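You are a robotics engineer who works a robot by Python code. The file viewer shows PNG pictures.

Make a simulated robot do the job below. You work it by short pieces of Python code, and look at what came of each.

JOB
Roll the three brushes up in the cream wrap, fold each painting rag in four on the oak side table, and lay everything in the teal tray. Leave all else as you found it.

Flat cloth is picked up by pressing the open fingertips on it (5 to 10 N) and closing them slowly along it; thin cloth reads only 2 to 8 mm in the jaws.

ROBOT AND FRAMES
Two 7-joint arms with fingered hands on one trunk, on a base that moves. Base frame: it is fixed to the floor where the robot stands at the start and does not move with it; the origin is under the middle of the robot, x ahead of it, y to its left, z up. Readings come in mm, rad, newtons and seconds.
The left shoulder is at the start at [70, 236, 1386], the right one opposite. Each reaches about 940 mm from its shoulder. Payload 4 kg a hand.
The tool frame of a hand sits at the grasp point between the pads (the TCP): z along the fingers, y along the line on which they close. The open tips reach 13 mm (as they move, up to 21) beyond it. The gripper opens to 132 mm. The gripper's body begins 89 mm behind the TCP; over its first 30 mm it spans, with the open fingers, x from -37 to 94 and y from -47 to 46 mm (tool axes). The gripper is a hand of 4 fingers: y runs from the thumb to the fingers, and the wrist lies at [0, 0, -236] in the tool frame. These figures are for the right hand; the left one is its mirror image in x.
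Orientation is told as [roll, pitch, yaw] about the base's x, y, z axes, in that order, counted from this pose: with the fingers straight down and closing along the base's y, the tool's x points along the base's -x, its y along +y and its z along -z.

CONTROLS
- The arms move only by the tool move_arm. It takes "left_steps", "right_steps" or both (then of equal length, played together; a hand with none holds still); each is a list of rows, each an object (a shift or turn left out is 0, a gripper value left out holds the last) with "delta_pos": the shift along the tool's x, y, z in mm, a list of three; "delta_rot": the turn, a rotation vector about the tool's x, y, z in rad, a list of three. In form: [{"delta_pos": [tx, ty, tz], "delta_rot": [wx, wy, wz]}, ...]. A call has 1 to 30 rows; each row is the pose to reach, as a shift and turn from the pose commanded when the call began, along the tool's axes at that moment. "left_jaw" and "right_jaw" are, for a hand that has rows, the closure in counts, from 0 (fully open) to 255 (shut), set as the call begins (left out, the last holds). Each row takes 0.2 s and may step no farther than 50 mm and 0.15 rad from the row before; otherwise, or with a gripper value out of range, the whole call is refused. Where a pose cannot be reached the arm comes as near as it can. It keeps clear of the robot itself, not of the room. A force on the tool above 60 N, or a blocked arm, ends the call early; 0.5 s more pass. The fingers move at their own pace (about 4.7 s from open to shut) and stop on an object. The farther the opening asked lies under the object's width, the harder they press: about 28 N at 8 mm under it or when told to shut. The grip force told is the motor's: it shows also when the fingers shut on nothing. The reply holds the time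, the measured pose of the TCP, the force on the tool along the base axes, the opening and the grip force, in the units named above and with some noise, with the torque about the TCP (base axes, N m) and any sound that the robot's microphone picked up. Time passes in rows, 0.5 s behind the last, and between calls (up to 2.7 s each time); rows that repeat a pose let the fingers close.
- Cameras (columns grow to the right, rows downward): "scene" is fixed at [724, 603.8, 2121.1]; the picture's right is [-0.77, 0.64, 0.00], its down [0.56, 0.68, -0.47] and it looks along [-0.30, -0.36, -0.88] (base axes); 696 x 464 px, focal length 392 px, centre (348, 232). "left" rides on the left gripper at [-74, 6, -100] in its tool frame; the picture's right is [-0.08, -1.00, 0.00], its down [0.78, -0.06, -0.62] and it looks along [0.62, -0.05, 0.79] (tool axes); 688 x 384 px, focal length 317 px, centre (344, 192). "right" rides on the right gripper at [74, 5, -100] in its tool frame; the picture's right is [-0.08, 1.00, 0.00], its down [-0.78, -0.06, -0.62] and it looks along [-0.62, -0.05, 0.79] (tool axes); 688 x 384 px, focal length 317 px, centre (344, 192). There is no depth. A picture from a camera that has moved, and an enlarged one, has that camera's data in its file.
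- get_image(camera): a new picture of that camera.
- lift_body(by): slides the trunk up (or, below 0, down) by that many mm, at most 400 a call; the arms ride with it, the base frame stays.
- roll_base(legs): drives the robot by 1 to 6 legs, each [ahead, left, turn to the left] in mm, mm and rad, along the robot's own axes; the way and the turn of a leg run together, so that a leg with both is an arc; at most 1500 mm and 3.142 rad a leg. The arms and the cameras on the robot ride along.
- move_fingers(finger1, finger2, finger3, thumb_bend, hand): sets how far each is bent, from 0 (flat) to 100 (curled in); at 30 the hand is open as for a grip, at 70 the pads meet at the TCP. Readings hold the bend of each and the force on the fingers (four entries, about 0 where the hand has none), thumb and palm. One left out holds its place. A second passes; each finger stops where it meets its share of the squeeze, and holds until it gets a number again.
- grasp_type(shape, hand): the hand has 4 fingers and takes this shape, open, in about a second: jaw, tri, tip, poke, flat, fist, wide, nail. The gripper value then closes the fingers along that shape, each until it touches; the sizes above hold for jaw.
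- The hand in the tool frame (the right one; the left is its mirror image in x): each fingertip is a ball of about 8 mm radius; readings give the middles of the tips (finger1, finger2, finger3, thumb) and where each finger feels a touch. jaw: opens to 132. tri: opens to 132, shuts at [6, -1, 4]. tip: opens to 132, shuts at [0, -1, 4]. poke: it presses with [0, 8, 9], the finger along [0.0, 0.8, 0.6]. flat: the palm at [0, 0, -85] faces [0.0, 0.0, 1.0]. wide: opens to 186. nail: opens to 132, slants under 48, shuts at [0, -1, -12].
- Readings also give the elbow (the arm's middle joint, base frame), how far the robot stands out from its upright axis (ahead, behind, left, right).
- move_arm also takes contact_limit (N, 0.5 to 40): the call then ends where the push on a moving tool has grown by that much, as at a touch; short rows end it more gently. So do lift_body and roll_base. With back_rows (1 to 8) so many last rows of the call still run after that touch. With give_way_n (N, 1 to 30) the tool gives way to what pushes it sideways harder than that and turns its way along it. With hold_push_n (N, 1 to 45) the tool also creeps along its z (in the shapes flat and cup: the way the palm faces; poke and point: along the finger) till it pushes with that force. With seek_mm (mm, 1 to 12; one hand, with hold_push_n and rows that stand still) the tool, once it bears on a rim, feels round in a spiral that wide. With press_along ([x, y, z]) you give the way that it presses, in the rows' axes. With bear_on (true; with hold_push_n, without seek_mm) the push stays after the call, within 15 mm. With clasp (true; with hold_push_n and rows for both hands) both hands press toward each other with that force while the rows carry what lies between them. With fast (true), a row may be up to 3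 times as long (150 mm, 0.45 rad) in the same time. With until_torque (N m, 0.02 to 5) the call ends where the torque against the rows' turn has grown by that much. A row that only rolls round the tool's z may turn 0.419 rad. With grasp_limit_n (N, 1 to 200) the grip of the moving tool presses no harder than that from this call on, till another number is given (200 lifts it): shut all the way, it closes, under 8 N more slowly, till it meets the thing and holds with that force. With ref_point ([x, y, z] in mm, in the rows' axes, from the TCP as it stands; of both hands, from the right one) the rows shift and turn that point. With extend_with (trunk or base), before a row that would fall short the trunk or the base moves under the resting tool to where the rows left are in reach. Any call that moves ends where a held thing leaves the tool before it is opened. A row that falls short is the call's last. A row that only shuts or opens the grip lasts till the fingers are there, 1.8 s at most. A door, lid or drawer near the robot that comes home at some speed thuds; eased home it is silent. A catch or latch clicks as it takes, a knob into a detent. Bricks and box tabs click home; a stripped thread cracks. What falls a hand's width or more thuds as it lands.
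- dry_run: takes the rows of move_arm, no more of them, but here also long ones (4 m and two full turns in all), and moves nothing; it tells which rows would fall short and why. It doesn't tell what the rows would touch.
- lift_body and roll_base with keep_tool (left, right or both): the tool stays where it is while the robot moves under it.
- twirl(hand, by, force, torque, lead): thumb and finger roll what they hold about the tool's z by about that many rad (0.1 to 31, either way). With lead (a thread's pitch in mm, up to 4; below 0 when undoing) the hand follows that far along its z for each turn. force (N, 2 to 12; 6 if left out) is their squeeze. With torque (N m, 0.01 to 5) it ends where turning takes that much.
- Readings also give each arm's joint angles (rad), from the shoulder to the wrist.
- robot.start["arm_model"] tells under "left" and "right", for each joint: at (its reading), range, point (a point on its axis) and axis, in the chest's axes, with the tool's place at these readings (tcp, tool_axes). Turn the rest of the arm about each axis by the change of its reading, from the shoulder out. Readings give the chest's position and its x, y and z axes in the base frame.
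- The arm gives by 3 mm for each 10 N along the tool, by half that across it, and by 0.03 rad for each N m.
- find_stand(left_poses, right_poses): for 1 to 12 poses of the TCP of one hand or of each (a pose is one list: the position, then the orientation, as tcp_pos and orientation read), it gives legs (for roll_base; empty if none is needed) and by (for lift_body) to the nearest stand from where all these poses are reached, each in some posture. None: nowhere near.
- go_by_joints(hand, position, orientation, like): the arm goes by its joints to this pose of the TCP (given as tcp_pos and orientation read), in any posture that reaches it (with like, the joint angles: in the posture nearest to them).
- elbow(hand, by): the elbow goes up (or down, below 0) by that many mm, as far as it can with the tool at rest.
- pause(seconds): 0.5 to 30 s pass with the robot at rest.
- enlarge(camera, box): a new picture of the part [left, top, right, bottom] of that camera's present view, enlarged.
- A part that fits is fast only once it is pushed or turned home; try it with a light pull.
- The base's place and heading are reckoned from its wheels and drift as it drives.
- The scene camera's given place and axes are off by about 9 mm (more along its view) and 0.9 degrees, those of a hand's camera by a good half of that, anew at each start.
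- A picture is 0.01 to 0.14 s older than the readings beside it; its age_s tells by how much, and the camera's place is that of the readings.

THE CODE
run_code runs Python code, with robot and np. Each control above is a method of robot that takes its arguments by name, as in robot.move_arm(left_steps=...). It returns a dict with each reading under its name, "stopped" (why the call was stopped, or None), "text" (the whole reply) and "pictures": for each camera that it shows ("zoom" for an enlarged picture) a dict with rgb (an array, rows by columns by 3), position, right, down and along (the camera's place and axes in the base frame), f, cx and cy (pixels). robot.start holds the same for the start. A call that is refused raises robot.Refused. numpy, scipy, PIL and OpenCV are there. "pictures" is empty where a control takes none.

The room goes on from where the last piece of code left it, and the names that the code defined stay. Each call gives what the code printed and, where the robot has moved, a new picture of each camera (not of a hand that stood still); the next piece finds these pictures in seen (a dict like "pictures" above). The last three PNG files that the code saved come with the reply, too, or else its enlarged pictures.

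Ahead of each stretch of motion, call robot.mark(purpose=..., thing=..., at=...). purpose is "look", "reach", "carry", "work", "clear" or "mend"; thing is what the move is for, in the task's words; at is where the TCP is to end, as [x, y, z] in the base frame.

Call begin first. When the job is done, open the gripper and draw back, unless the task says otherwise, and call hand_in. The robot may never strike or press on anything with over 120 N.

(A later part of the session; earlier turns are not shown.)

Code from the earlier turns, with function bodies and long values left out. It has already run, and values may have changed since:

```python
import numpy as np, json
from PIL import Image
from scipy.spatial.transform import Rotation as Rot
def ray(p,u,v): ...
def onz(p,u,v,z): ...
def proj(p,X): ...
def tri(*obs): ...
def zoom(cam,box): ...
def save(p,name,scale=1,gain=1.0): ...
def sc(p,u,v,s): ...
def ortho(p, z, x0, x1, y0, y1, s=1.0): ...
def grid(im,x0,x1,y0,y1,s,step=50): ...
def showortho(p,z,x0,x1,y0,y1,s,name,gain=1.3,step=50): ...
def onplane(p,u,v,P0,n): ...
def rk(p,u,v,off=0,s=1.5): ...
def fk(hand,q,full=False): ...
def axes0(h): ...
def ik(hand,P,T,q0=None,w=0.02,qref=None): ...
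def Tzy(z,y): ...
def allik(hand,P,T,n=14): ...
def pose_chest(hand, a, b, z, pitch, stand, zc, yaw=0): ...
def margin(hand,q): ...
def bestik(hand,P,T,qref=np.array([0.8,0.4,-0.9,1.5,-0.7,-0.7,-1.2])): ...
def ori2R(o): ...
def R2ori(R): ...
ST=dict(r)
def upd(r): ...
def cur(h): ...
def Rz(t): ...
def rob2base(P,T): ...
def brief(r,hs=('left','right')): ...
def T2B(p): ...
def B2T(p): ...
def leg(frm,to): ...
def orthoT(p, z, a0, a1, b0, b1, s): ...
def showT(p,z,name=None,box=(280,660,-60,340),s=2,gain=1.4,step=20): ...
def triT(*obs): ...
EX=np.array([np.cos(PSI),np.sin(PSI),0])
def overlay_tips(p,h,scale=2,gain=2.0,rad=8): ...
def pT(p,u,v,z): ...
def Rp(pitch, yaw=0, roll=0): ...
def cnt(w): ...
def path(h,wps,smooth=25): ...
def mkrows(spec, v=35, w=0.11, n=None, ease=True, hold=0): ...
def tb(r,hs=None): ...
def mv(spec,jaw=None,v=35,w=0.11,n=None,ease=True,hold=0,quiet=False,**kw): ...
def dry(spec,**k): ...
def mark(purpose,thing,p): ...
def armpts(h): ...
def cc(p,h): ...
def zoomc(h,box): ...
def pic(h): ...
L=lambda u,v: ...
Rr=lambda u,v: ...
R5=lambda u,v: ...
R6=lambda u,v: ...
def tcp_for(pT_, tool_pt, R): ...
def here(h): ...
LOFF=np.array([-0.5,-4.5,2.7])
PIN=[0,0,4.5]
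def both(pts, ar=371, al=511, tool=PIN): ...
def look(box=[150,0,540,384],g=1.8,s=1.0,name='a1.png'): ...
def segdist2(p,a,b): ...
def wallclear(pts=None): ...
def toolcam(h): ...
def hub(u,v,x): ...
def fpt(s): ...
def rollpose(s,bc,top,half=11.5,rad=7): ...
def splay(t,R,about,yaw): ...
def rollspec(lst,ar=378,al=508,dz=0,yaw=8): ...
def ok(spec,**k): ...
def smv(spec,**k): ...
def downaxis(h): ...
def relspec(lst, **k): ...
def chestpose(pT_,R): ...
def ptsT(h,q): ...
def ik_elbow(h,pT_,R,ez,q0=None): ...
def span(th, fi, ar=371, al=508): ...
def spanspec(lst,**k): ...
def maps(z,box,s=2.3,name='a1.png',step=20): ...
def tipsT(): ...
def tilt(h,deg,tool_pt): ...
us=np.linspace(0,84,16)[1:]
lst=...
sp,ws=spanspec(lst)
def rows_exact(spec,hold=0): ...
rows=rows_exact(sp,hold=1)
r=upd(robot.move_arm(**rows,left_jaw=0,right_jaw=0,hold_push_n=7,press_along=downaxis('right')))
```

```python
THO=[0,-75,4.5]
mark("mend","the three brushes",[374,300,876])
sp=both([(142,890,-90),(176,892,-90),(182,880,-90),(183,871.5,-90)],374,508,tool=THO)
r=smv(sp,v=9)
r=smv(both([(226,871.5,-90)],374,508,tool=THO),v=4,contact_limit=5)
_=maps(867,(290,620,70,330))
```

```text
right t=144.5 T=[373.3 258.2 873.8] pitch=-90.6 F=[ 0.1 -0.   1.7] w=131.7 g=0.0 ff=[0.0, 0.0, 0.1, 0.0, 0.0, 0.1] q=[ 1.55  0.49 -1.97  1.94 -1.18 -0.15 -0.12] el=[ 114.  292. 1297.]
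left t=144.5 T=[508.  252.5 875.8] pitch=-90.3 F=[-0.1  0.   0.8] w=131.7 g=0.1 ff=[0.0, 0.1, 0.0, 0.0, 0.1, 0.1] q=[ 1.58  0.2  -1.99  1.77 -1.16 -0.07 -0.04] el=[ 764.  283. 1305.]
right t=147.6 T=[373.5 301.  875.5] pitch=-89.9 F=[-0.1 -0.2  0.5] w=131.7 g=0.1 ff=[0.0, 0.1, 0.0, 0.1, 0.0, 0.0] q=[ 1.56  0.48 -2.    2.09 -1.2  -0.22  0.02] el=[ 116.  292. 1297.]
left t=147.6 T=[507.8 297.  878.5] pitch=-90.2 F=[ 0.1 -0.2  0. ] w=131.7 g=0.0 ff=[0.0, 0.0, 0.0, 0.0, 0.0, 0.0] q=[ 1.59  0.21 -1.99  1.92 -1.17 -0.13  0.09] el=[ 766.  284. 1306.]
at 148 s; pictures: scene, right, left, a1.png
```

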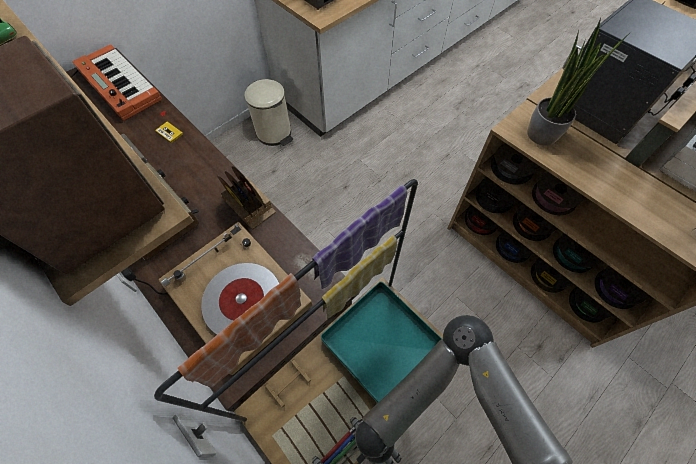

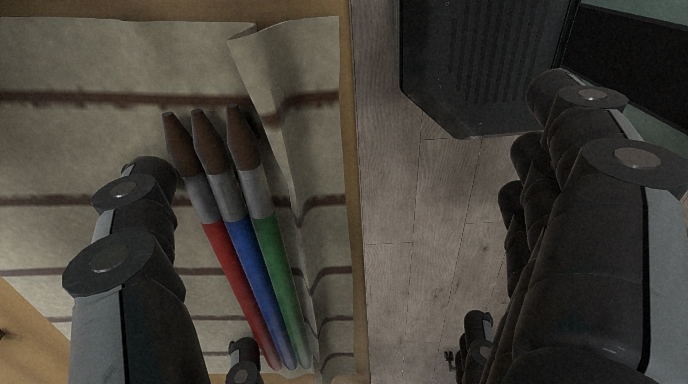

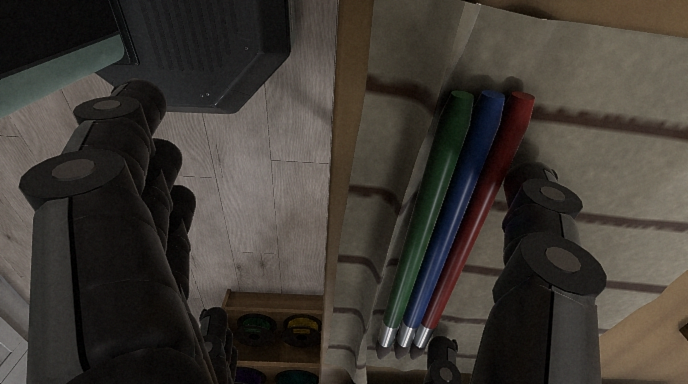

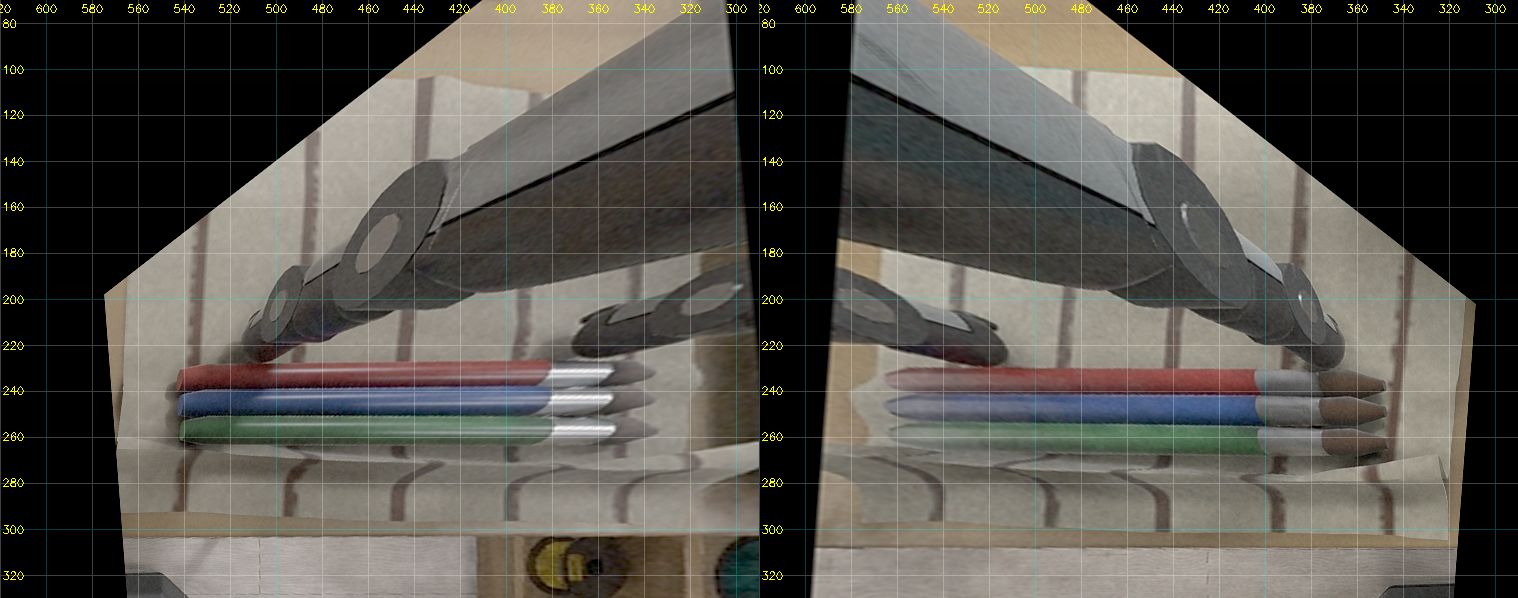

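```python
def both2(pts,ar=371,al=511,tool=PIN,yaw=8):
    o={'right':[],'left':[]}
    for b,z,p in pts:
        for h,a,y in(('right',ar,yaw),('left',al,-yaw)):
            R=Rp(p,y); o[h].append((tcp_for([a,b,z],tool,R)+(LOFF if h=='left' else 0),R))
    return o
mark("reach","cream wrap",[371,310,860])
r=upd(robot.lift_body(by=110)); tb(r)
TH38=[0,-28.5,4.3]
sp=both2([(275,950,-68),(290,905,-48),(287,885,-48)],tool=TH38,yaw=5)
r=smv(sp,jaw={'left':38,'right':38},v=12,w=0.07,hold=2)
tipsT()
_=maps(865,(290,620,200,360))
```

```text
left t=149.4 T=[507.7 296.1 987.5] pitch=-90.3 F=[-0.1  0.1 -0.2] w=131.7 g=0.0 ff=[0.0, 0.0, 0.0, 0.1, 0.0, 0.0] q=[ 1.58  0.21 -1.99  1.92 -1.18 -0.13  0.09] el=[ 766.  283. 1414.]
right t=149.4 T=[373.3 300.6 984.6] pitch=-90.0 F=[0.  0.1 0.3] w=131.7 g=0.2 ff=[0.1, 0.0, 0.0, 0.1, 0.0, 0.0] q=[ 1.56  0.48 -2.    2.09 -1.2  -0.22  0.02] el=[ 116.  292. 1407.]
right t=152.8 T=[369.4 310.6 869.4] pitch=-48.1 F=[-0.2  0.3  0.2] w=37.7 g=0.0 ff=[0.0, 0.0, 0.0, 0.0, 0.0, 0.1] q=[ 1.24  0.19 -2.49  2.01 -0.9  -1.41  0.2 ] el=[ 204.  297. 1290.]
left t=152.8 T=[512.6 306.3 872.2] pitch=-47.9 F=[-0.2 -0.5 -0.3] w=38.5 g=0.0 ff=[0.1, 0.1, 0.1, 0.0, 0.1, 0.0] q=[ 1.19 -0.08 -2.39  1.83 -1.33 -1.26  0.57] el=[ 673.  317. 1275.]
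left [array([537. , 320.4, 850.1]), array([514.3, 322.2, 850.1]), array([492. , 324.6, 850.3]), array([510.6, 283.4, 888.8])] tq [ 0.06 -0.04 -0.01]
right [array([345.8, 324.4, 847.7]), array([367.9, 326. , 847.1]), array([391.7, 328.8, 847.5]), array([371.5, 288. , 885.9])] tq [-0.06 -0.05  0.04]
at 153 s; pictures: scene, right, left, a1.png
```

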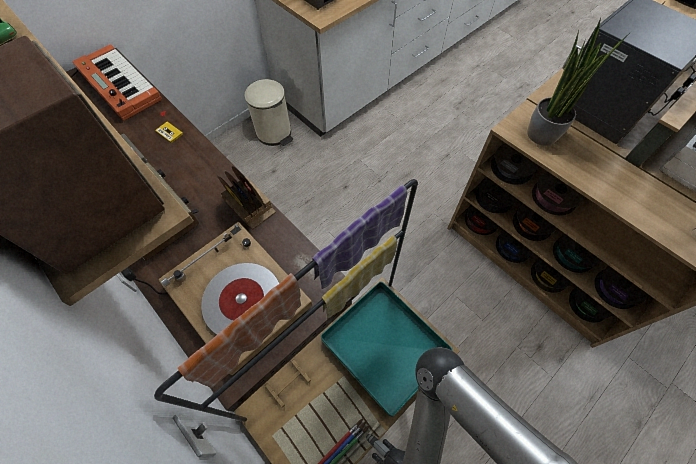

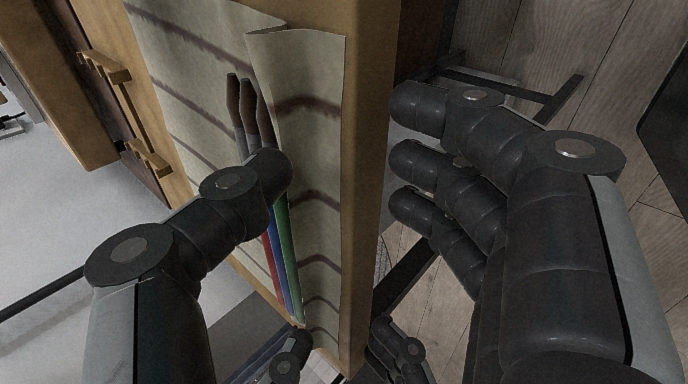

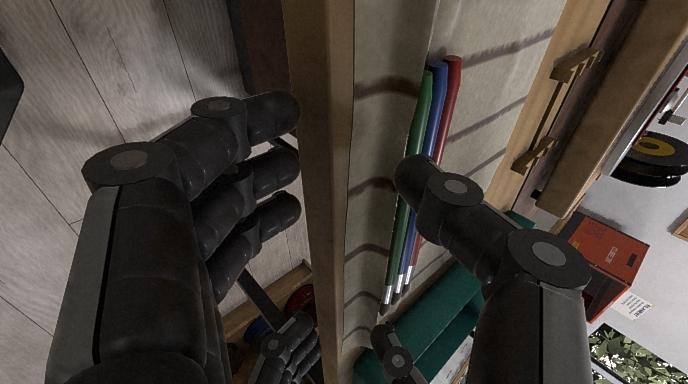

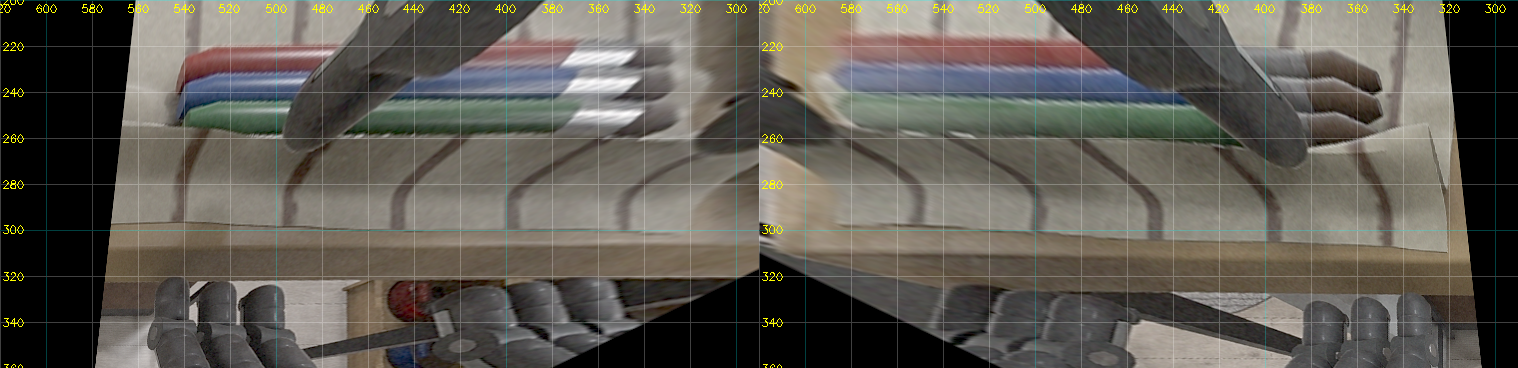

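```python
mark("work","cream wrap",[371,330,853])
r=smv(both2([(285.5,866,-48)],tool=TH38,yaw=5),v=4,ease=False,contact_limit=3)
sp={h:[(here(h)[0]+[0,20.5,0],None)] for h in('left','right')}
r=smv(sp,v=3,hold_push_n=4,press_along=downaxis('right'))
tipsT()
_=look(box=[180,0,520,384])
```

```text
right hand would fall short: row 4, 5 (row 4: joint 3 at its end (1 is at the shoulder); short by 4.0 mm and 0.0 rad; another posture of the arm reaches the last pose; with extend_with the robot looks for a place from which the rows are in reach)
left fingertips at the last pose, as now bent (base frame): [[825.0, 668.0, 831.0], [802.0, 669.0, 831.0], [779.0, 669.0, 832.0], [800.0, 629.0, 870.0]]
right fingertips at the last pose, as now bent (base frame): [[632.0, 664.0, 829.0], [655.0, 667.0, 828.0], [678.0, 671.0, 829.0], [660.0, 629.0, 867.0]]
Traceback (most recent call last):
  File "code61", line 3, in <module>
    r=smv(both2([(285.5,866,-48)],tool=TH38,yaw=5),v=4,ease=False,contact_limit=3)
  File "code47", line 18, in smv
    assert ok(spec,**k),'dry run failed'
           ~~^^^^^^^^^^
AssertionError: dry run failed
at 153 s; pictures: scene
```

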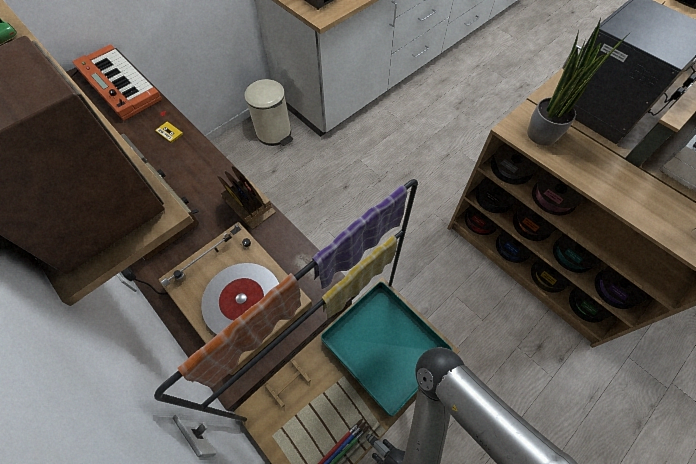

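```python
def ik_free(h,pT_,R,shift=(0,0,0),q0=None):
    P,T=chestpose(np.array(pT_)-np.array(shift),R)
    q,e,er=bestik(h,P,T,np.array(ST[h+'_joint angles']) if q0 is None else q0); return q,e,er
for sh in [(0,0,0),(0,60,0),(0,100,0),(0,100,-60)]:
    print(sh)
    for pts,tool in [((306,869,-48),TH38),((330,838,-40),[0,24,4.5]),((225,890,-95),PIN),((130,870,-90),PIN)]:
        sp=both2([pts],tool=tool,yaw=5)
        for h in sp:
            q,e,er=ik_free(h,*sp[h][0],shift=sh); print('  ',pts,h,round(e,1),round(margin(h,q),2),q,ptsT(h,q)[0]+sh)
```

```text
(0, 0, 0)
   (306, 869, -48) right 0.3 0.07 [ 1.16  0.14 -2.5   1.95 -1.07 -1.43  0.38] [ 221.  306. 1264.]
   (306, 869, -48) left 0.1 0.29 [ 1.06  0.13 -2.27  1.85 -0.96 -1.42  0.01] [ 740.  334. 1239.]
   (330, 838, -40) right 0.2 0.14 [ 1.06  0.19 -2.43  1.89 -1.14 -1.62  0.37] [ 204.  324. 1235.]
   (330, 838, -40) left 0.1 0.27 [ 1.02  0.07 -2.3   1.78 -1.09 -1.56  0.18] [ 721.  342. 1226.]
   (225, 890, -95) right 0.0 0.41 [ 1.47  0.34 -2.16  1.57 -0.98 -0.02 -0.39] [ 160.  279. 1373.]
   (225, 890, -95) left 0.0 0.4 [ 1.41  0.11 -2.07  1.38 -1.07  0.02 -0.39] [ 731.  286. 1356.]
   (130, 870, -90) right 0.0 0.4 [ 1.42  0.23 -2.17  1.22 -0.93  0.06 -0.58] [ 195.  276. 1355.]
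   (130, 870, -90) left 0.0 0.4 [ 1.34 -0.01 -2.06  0.96 -1.04  0.07 -0.64] [ 691.  292. 1332.]
(0, 60, 0)
   (306, 869, -48) right 0.0 0.39 [ 0.82  0.62 -2.18  1.89  0.8  -1.17 -1.88] [  66.  465. 1208.]
   (306, 869, -48) left 0.0 0.31 [ 1.09  0.3  -2.26  1.82 -0.2  -1.31 -0.8 ] [ 798.  398. 1251.]
   (330, 838, -40) right 2.6 0.0 [ 1.24  0.09 -2.57  1.84 -0.89 -1.42  0.27] [ 237.  354. 1287.]
   (330, 838, -40) left 0.1 0.13 [ 1.2   0.05 -2.44  1.76 -0.61 -1.38 -0.15] [ 718.  372. 1278.]
   (225, 890, -95) right 0.0 0.4 [ 1.47  0.26 -2.17  1.33 -0.99  0.12 -0.52] [ 187.  334. 1371.]
   (225, 890, -95) left 0.0 0.4 [ 1.41  0.02 -2.1   1.1  -1.07  0.16 -0.54] [ 699.  347. 1354.]
   (130, 870, -90) right 0.0 0.4 [ 1.37  0.1  -2.17  0.85 -0.96  0.22 -0.75] [ 241.  337. 1337.]
   (130, 870, -90) left 0.5 0.15 [ 1.28 -0.25 -2.3   0.41 -0.99  0.43 -0.78] [ 611.  374. 1310.]
(0, 100, 0)
   (306, 869, -48) right 0.0 0.38 [ 0.96  0.61 -2.18  1.86  0.39 -1.16 -1.49] [  69.  476. 1238.]
   (306, 869, -48) left 0.0 0.37 [ 1.1   0.31 -2.2   1.75 -0.23 -1.21 -0.83] [ 802.  437. 1256.]
   (330, 838, -40) right 0.0 0.39 [ 0.82  0.57 -2.18  1.77  0.93 -1.09 -1.96] [  82.  499. 1202.]
   (330, 838, -40) left 0.0 0.37 [ 0.89  0.35 -2.19  1.67  0.74 -1.21 -1.77] [ 814.  483. 1200.]
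   (225, 890, -95) right 0.0 0.4 [ 1.44  0.19 -2.17  1.12 -1.01  0.21 -0.62] [ 211.  373. 1363.]
   (225, 890, -95) left 0.0 0.32 [ 1.38 -0.08 -2.14  0.83 -1.08  0.28 -0.67] [ 666.  391. 1345.]
   (130, 870, -90) right 0.5 0.25 [ 1.28 -0.1  -2.32  0.39 -0.96  0.49 -0.87] [ 307.  394. 1306.]
   (130, 870, -90) left 8.9 0.0 [ 1.26 -0.3  -2.57  0.31 -0.8   0.65 -0.62] [ 602.  421. 1301.]
(0, 100, -60)
   (306, 869, -48) right 0.0 0.37 [ 1.13  0.66 -2.19  2.04  0.11 -1.25 -1.25] [  55.  456. 1224.]
   (306, 869, -48) left 0.0 0.39 [ 1.28  0.22 -2.17  1.88 -0.87 -1.2  -0.17] [ 771.  404. 1250.]
   (330, 838, -40) right 0.3 0.0 [ 1.45  0.2  -2.56  2.   -0.59 -1.35 -0.05] [ 197.  376. 1297.]
   (330, 838, -40) left 0.1 0.31 [ 1.27  0.21 -2.26  1.88 -0.63 -1.35 -0.33] [ 769.  405. 1246.]
   (225, 890, -95) right 0.0 0.4 [ 1.57  0.24 -2.14  1.27 -1.07  0.23 -0.56] [ 193.  370. 1347.]
   (225, 890, -95) left 0.0 0.37 [ 1.55 -0.03 -2.17  1.04 -1.08  0.34 -0.54] [ 685.  381. 1340.]
   (130, 870, -90) right 0.0 0.4 [ 1.44  0.04 -2.17  0.7  -1.06  0.35 -0.83] [ 262.  372. 1303.]
   (130, 870, -90) left 1.4 0.0 [ 1.39 -0.3  -2.57  0.39 -0.88  0.73 -0.62] [ 601.  408. 1281.]
at 153 s; pictures: none, as the robot has not moved
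```

```python
for p in (-55,-60,-65):
    sp=both2([(285.5,884,p),(285.5,868,p),(306,868,p)],tool=TH38,yaw=5)
    s2=both2([(335,838,p),(317,838,p),(317,860,p)],tool=[0,40,4.5],yaw=5)
    print(p,ok(sp,v=10),ok({h:sp[h]+s2[h] for h in sp},v=10))
```

```text
-55 True True
-60 True True
-65 True True
at 153 s; pictures: scene
```

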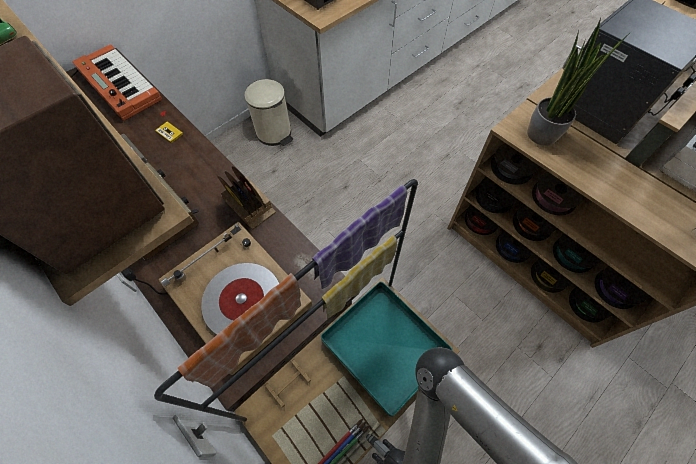

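```python
mark("work","cream wrap",[371,332,857])
r=smv(both2([(285.5,880,-56),(285.5,866,-56)],tool=TH38,yaw=5),v=4,w=0.05,ease=False,contact_limit=3)
sp={h:[(here(h)[0]+[0,20.5,0],None)] for h in('left','right')}
r=smv(sp,v=3,hold_push_n=4,press_along=downaxis('right'))
tipsT()
_=look(box=[180,0,520,384])
```

```text
STOPPED: stopped in row 7 (right hand): the force on the tool changed by as much as was asked; the commanded pose now lies on the row's line, as far along as the tool got
right t=154.9 T=[369.  311.7 857.6] pitch=-55.8 F=[-0.1  0.3  0.4] w=38.1 g=0.2 ff=[0.0, 0.1, 0.0, 0.0, 0.1, 0.0] q=[ 1.34  0.19 -2.56  2.02 -0.68 -1.2   0.04] el=[ 204.  286. 1319.]
left t=154.9 T=[513.9 307.3 860.1] pitch=-56.0 F=[-0.  -0.4 -0.3] w=38.5 g=0.1 ff=[0.0, 0.1, 0.0, 0.0, 0.1, 0.1] q=[ 1.24  0.04 -2.34  1.87 -1.01 -1.13  0.18] el=[ 715.  306. 1291.]
left t=157.0 T=[512.7 327.3 856.6] pitch=-55.7 F=[-0.2 -1.8  4.1] w=37.7 g=0.1 ff=[0.0, 0.0, 0.1, 0.0, 0.3, 0.0] q=[ 1.17  0.05 -2.31  1.88 -1.1  -1.19  0.23] el=[ 715.  316. 1271.]
right t=157.0 T=[368.8 331.7 855.8] pitch=-55.5 F=[-0.  -1.1  5.6] w=37.7 g=0.0 ff=[0.0, 0.1, 0.1, 0.1, 0.3, 0.0] q=[ 1.28  0.21 -2.52  2.03 -0.73 -1.27  0.04] el=[ 196.  293. 1301.]
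left [array([537.1, 344.3, 836.7]), array([514.4, 346. , 836.8]), array([491.1, 348.9, 836.4]), array([510.1, 300.9, 870.4])] tq [-0.07  0.02 -0.04]
right [array([344.9, 348. , 836.2]), array([367. , 349.9, 835.6]), array([390.7, 352.8, 836.2]), array([371.3, 304.4, 870. ])] tq [-0.2  -0.06  0.04]
at 157 s; pictures: scene, right, left, a1.png
```

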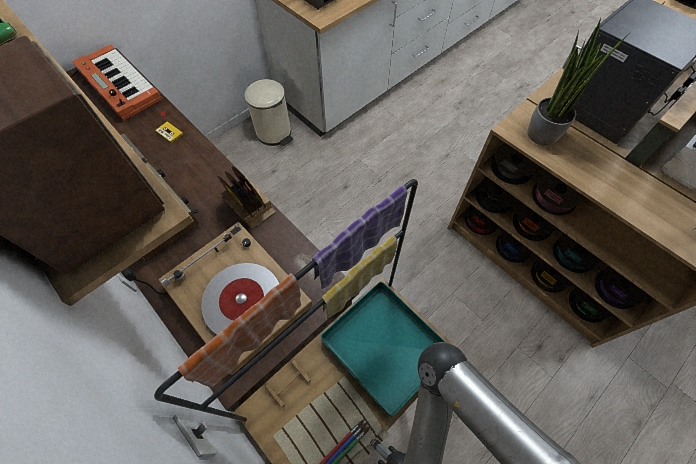

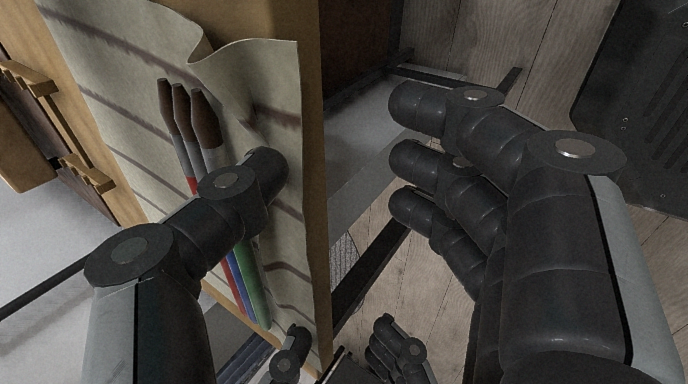

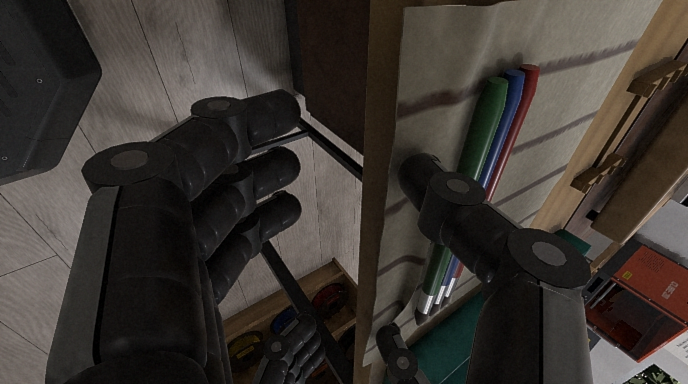

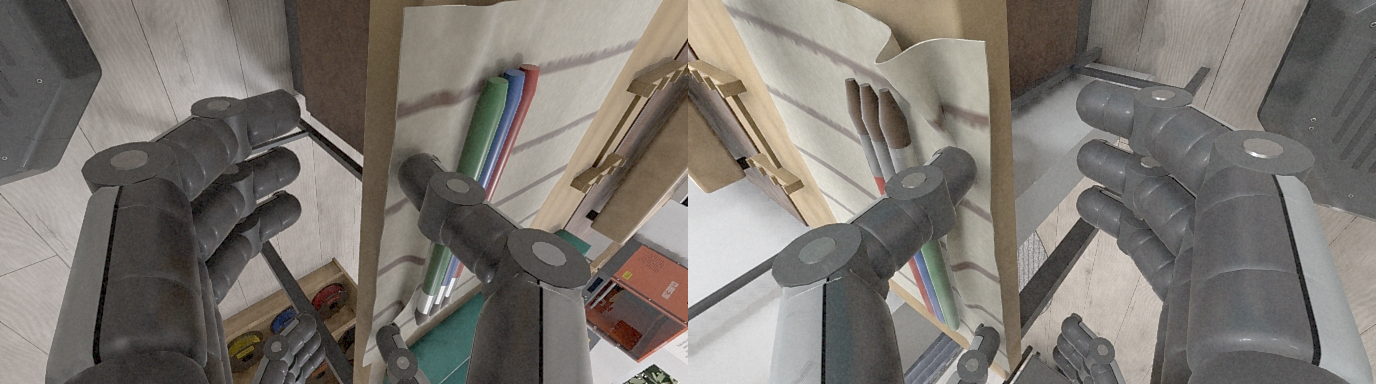

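```python
Za=zoomc('left',[300,170,500,384]);Zb=zoomc('right',[200,170,400,384]);save(Za,'a2.png',1.5,2.2);save(Zb,'a3.png',1.5,2.0)
_=maps(862,(290,620,220,360))
```

```text
at 157 s; pictures: a2.png, a3.png, a1.png
```

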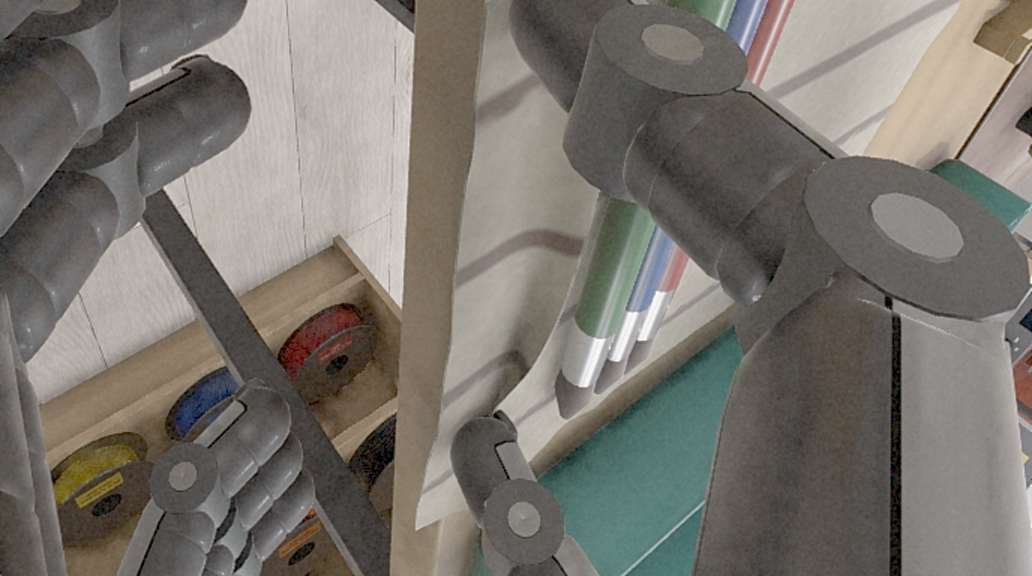

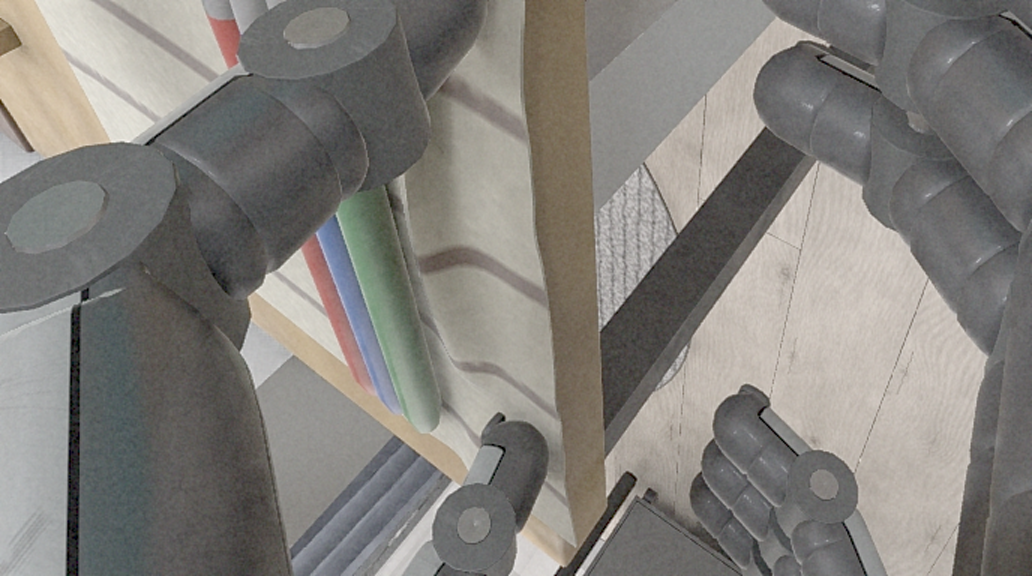

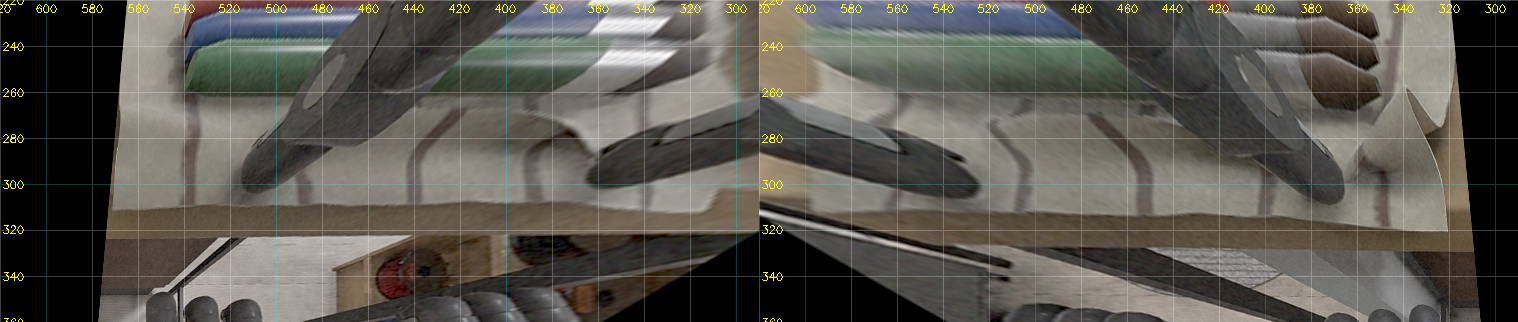

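```python
sp={h:[(here(h)[0]+[0,-2,5],None),(here(h)[0]+[0,-12,5],None),(here(h)[0]+[0,-13,0.3],None)] for h in('left','right')}
r=smv(sp,v=5,quiet=True)
r=mv({'right':[here('right')],'left':[here('left')]},hold=1,hold_push_n=4,press_along=downaxis('right'),quiet=True)
sp={h:[(here(h)[0]+[0,10.5,0],None)] for h in('left','right')}
r=smv(sp,v=3,hold_push_n=4,press_along=downaxis('right'))
tipsT()
Za=zoomc('left',[300,170,500,384]);Zb=zoomc('right',[200,170,400,384]);save(Za,'a2.png',1.5,2.2);save(Zb,'a3.png',1.5,2.0)
_=maps(862,(290,620,220,360))
```

```text
left t=161.3 T=[512.6 324.1 856.9] pitch=-55.6 F=[-0.5 -1.9  5.1] w=38.1 g=0.1 ff=[0.0, 0.1, 0.0, 0.0, 0.4, 0.1] q=[ 1.15  0.09 -2.27  1.87 -1.06 -1.21  0.14] el=[ 728.  319. 1266.]
right t=161.3 T=[369.3 329.8 856. ] pitch=-55.6 F=[-0.  -0.5  3.5] w=37.7 g=0.1 ff=[0.0, 0.0, 0.1, 0.0, 0.2, 0.1] q=[ 1.27  0.23 -2.51  2.03 -0.69 -1.27 -0.01] el=[ 190.  294. 1301.]
   > left_touch: [-, -, -, [-0.3, -23.6, 10.8]]
left [array([537. , 341.1, 837. ]), array([514.3, 342.8, 837.1]), array([491. , 345.7, 836.6]), array([510. , 298. , 869.6])] tq [-0.09 -0.03 -0.01]
right [array([345.4, 346.1, 836.5]), array([367.5, 348. , 835.9]), array([391.2, 350.9, 836.4]), array([371.1, 303.4, 869.1])] tq [-0.14 -0.07  0.04]
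at 161 s; pictures: scene, left, a2.png, a3.png, a1.png
```

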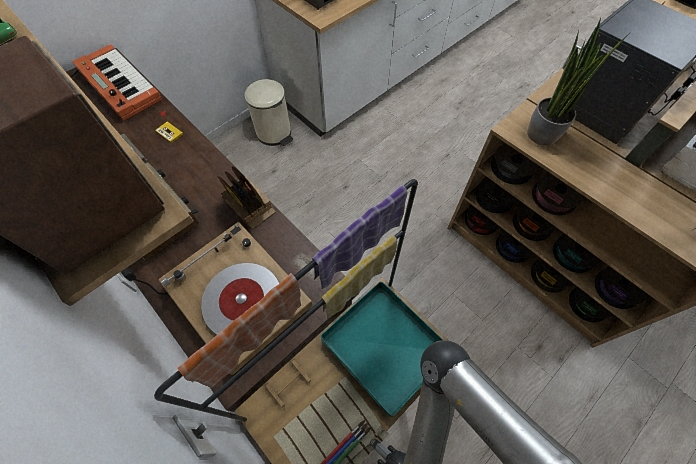

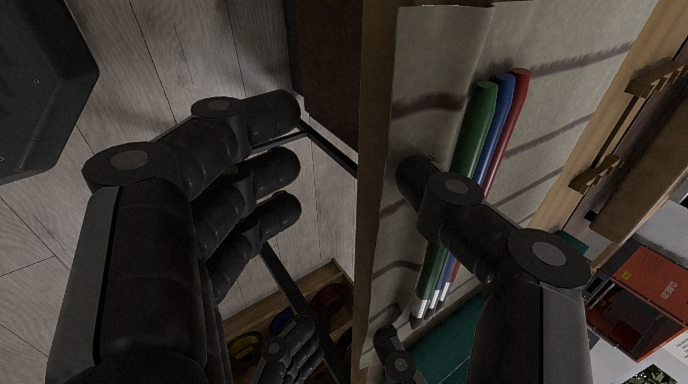

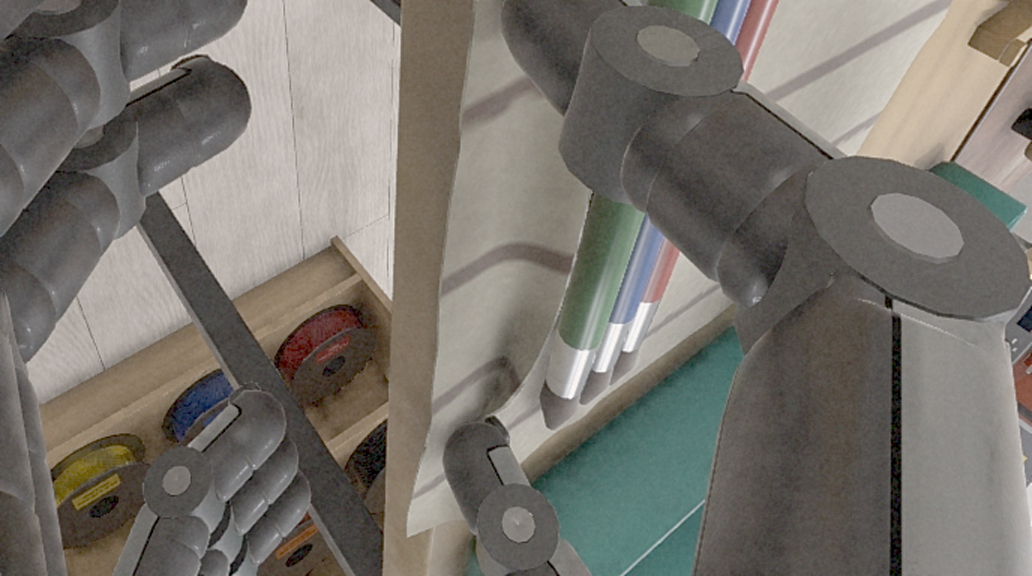

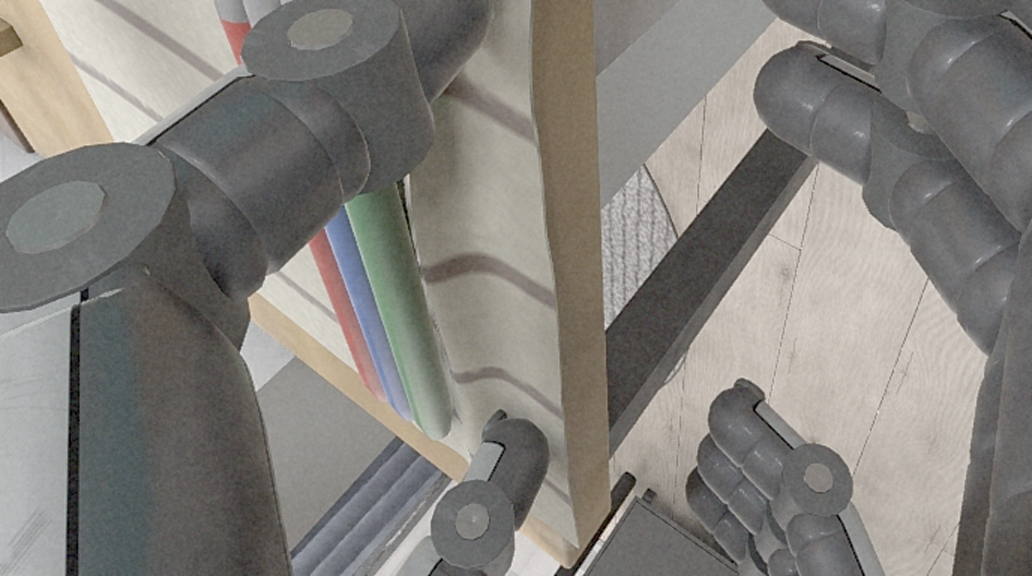

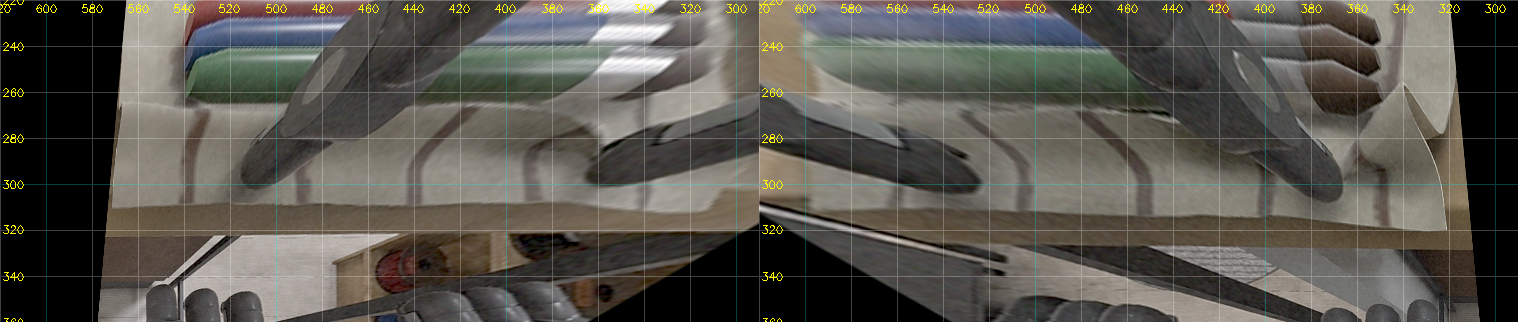

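```python
p0={h:here(h)[0] for h in('left','right')}
r=smv({h:[(p0[h]+[0,3,15],None),(p0[h]+[0,-8.5,15],None),(p0[h]+[0,-8.5,1],None)] for h in p0},v=6,quiet=True)
r=mv({'right':[here('right')],'left':[here('left')]},hold=1,hold_push_n=5,press_along=downaxis('right'),quiet=True)
a=[showT(pic(h),862,box=(290,620,250,340),s=2.3,gain=1.8) for h in('left','right')]; tipsT()
r=smv({h:[(here(h)[0]+[0,10,0],None)] for h in p0},v=2.5,hold_push_n=5,press_along=downaxis('right'))
tipsT()
b=[showT(pic(h),862,box=(290,620,250,340),s=2.3,gain=1.8) for h in('left','right')]
Image.fromarray(np.vstack([np.hstack(a),np.hstack(b)])).save('a1.png')
```

```text
left [array([537.1, 333.9, 836.9]), array([514.3, 335.7, 837. ]), array([491.1, 338.6, 836.6]), array([510.1, 290.8, 869.4])] tq [-0.08  0.   -0.03]
right [array([345. , 338.8, 836.7]), array([367.1, 340.7, 836.1]), array([390.9, 343.6, 836.7]), array([371.1, 295.9, 870. ])] tq [-0.22 -0.05  0.04]
left t=166.2 T=[513.2 325.5 856.7] pitch=-55.5 F=[ 0.  -2.1  5.3] w=38.1 g=0.0 ff=[0.0, 0.0, 0.0, 0.1, 0.7, 0.1] q=[ 1.14  0.1  -2.26  1.87 -1.06 -1.22  0.13] el=[ 732.  322. 1262.]
right t=166.2 T=[368.8 330.6 856.6] pitch=-55.6 F=[-0.1 -0.5  4.7] w=37.7 g=0.0 ff=[0.0, 0.1, 0.0, 0.0, 0.1, 0.0] q=[ 1.27  0.24 -2.51  2.04 -0.68 -1.28 -0.02] el=[ 187.  295. 1301.]
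   > left_touch: [-, -, -, [-1.0, -24.5, 11.1]]
left [array([537.7, 342.4, 836.8]), array([515. , 344.2, 836.8]), array([491.7, 347.1, 836.4]), array([510.7, 299.4, 869.4])] tq [-0.09  0.02 -0.03]
right [array([344.9, 346.9, 837.1]), array([367.1, 348.9, 836.5]), array([390.8, 351.7, 837.1]), array([370.6, 304.1, 869.5])] tq [-0.16 -0.04  0.03]
at 166 s; pictures: scene, a1.png
```

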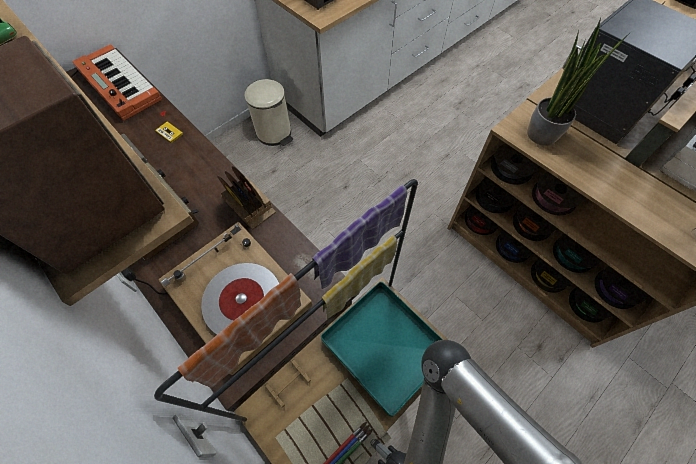

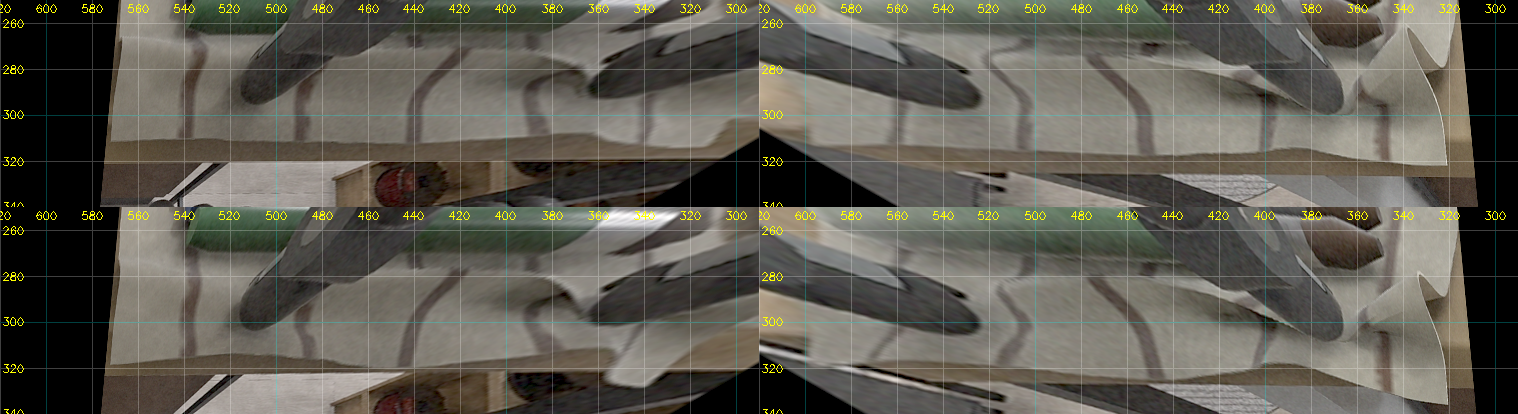

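```python
p0={h:here(h)[0] for h in('left','right')}
r=smv({h:[(p0[h]+[0,2,17],None)] for h in p0},v=6,quiet=True)
FI56=[0,35.8,4.5]
sp=both2([(345,841,-54),(318,842,-54)],tool=FI56,yaw=5)
mark("reach","cream wrap",sp['right'][-1][0])
r=smv(sp,jaw={'left':56,'right':56},v=4,w=0.05)
tipsT()
_=maps(862,(290,620,220,360)); _=look(box=[180,0,520,384],name='a2.png')
```

```text
right t=170.6 T=[373.8 292.6 866.3] pitch=-54.4 F=[-0.2  1.7  0.3] w=55.5 g=0.0 ff=[0.0, 0.1, 0.1, 0.0, 0.0, 0.0] q=[ 1.32  0.27 -2.48  2.01 -0.63 -1.22 -0.12] el=[ 177.  291. 1317.]
left t=170.6 T=[508.1 288.1 869.1] pitch=-54.4 F=[ 0.1 -0.1 -0.4] w=55.1 g=0.0 ff=[0.1, 0.0, 0.1, 0.0, 0.0, 0.0] q=[ 1.22  0.1  -2.26  1.86 -0.99 -1.15  0.06] el=[ 733.  308. 1287.]
left [array([532.4, 313.1, 844.1]), array([510.6, 314.4, 843.8]), array([487.3, 316.9, 844.1]), array([505.3, 255.5, 888.1])] tq [ 0.01  0.01 -0.02]
right [array([348.7, 318.4, 840.3]), array([371.2, 318.1, 841. ]), array([394.8, 320.4, 841.7]), array([376.6, 261. , 884. ])] tq [-0.09 -0.06  0.01]
at 171 s; pictures: scene, right, left, a1.png, a2.png
```

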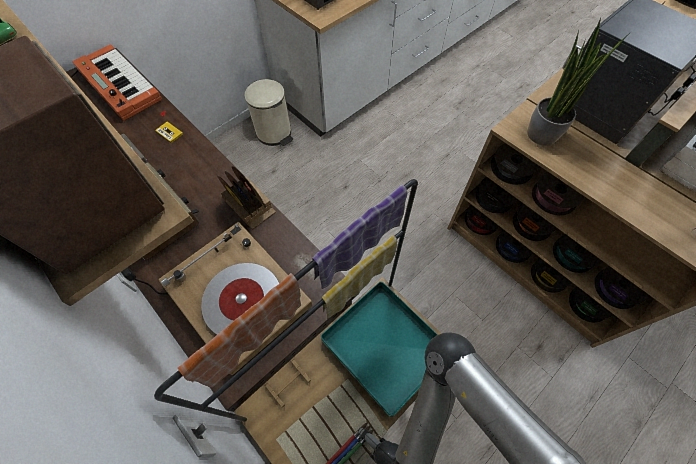

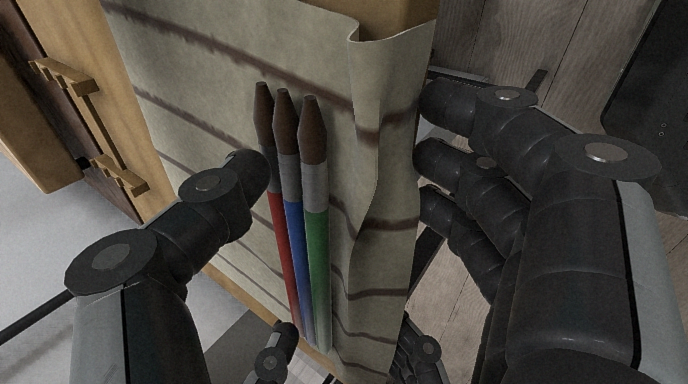

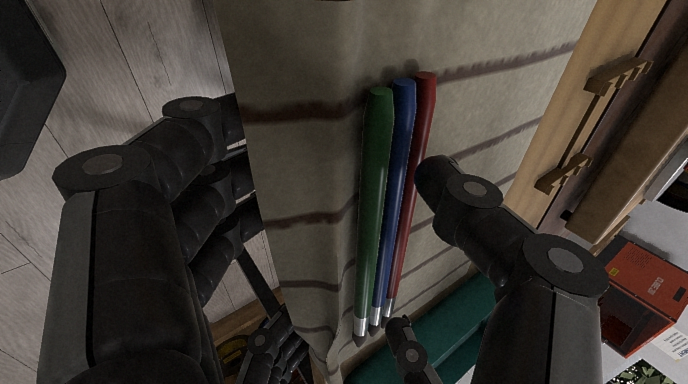

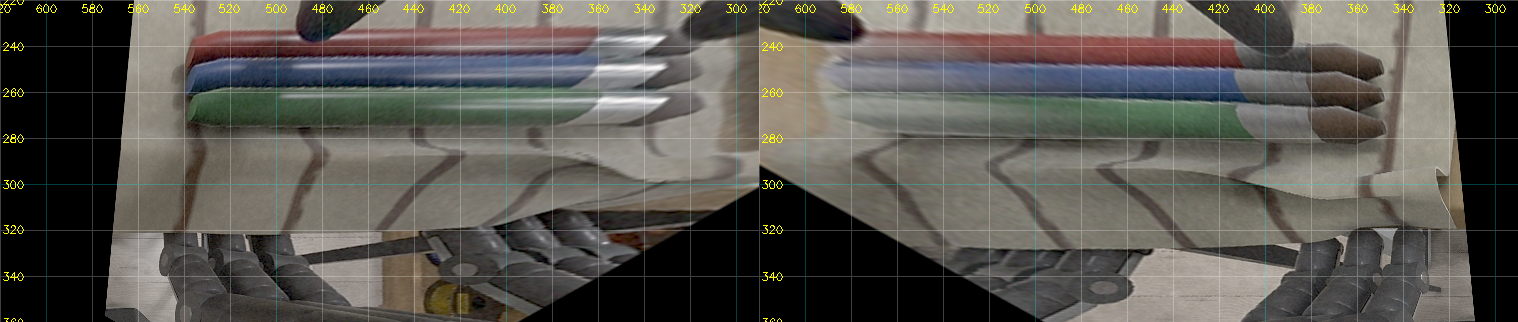

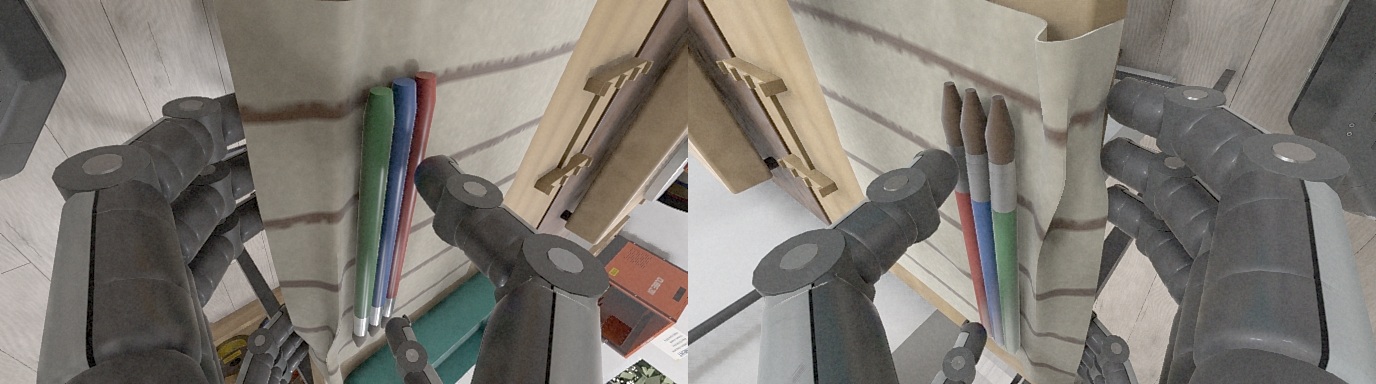

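```python
Zb=zoomc('right',[320,0,560,260]);save(Zb,'a1.png',1.5,2.0)
Za=zoomc('left',[220,270,420,384]);save(Za,'a2.png',1.5,2.4)
Zc=zoomc('right',[290,270,490,384]);save(Zc,'a3.png',1.5,2.2)
```

```text
at 171 s; pictures: a1.png, a2.png, a3.png
```

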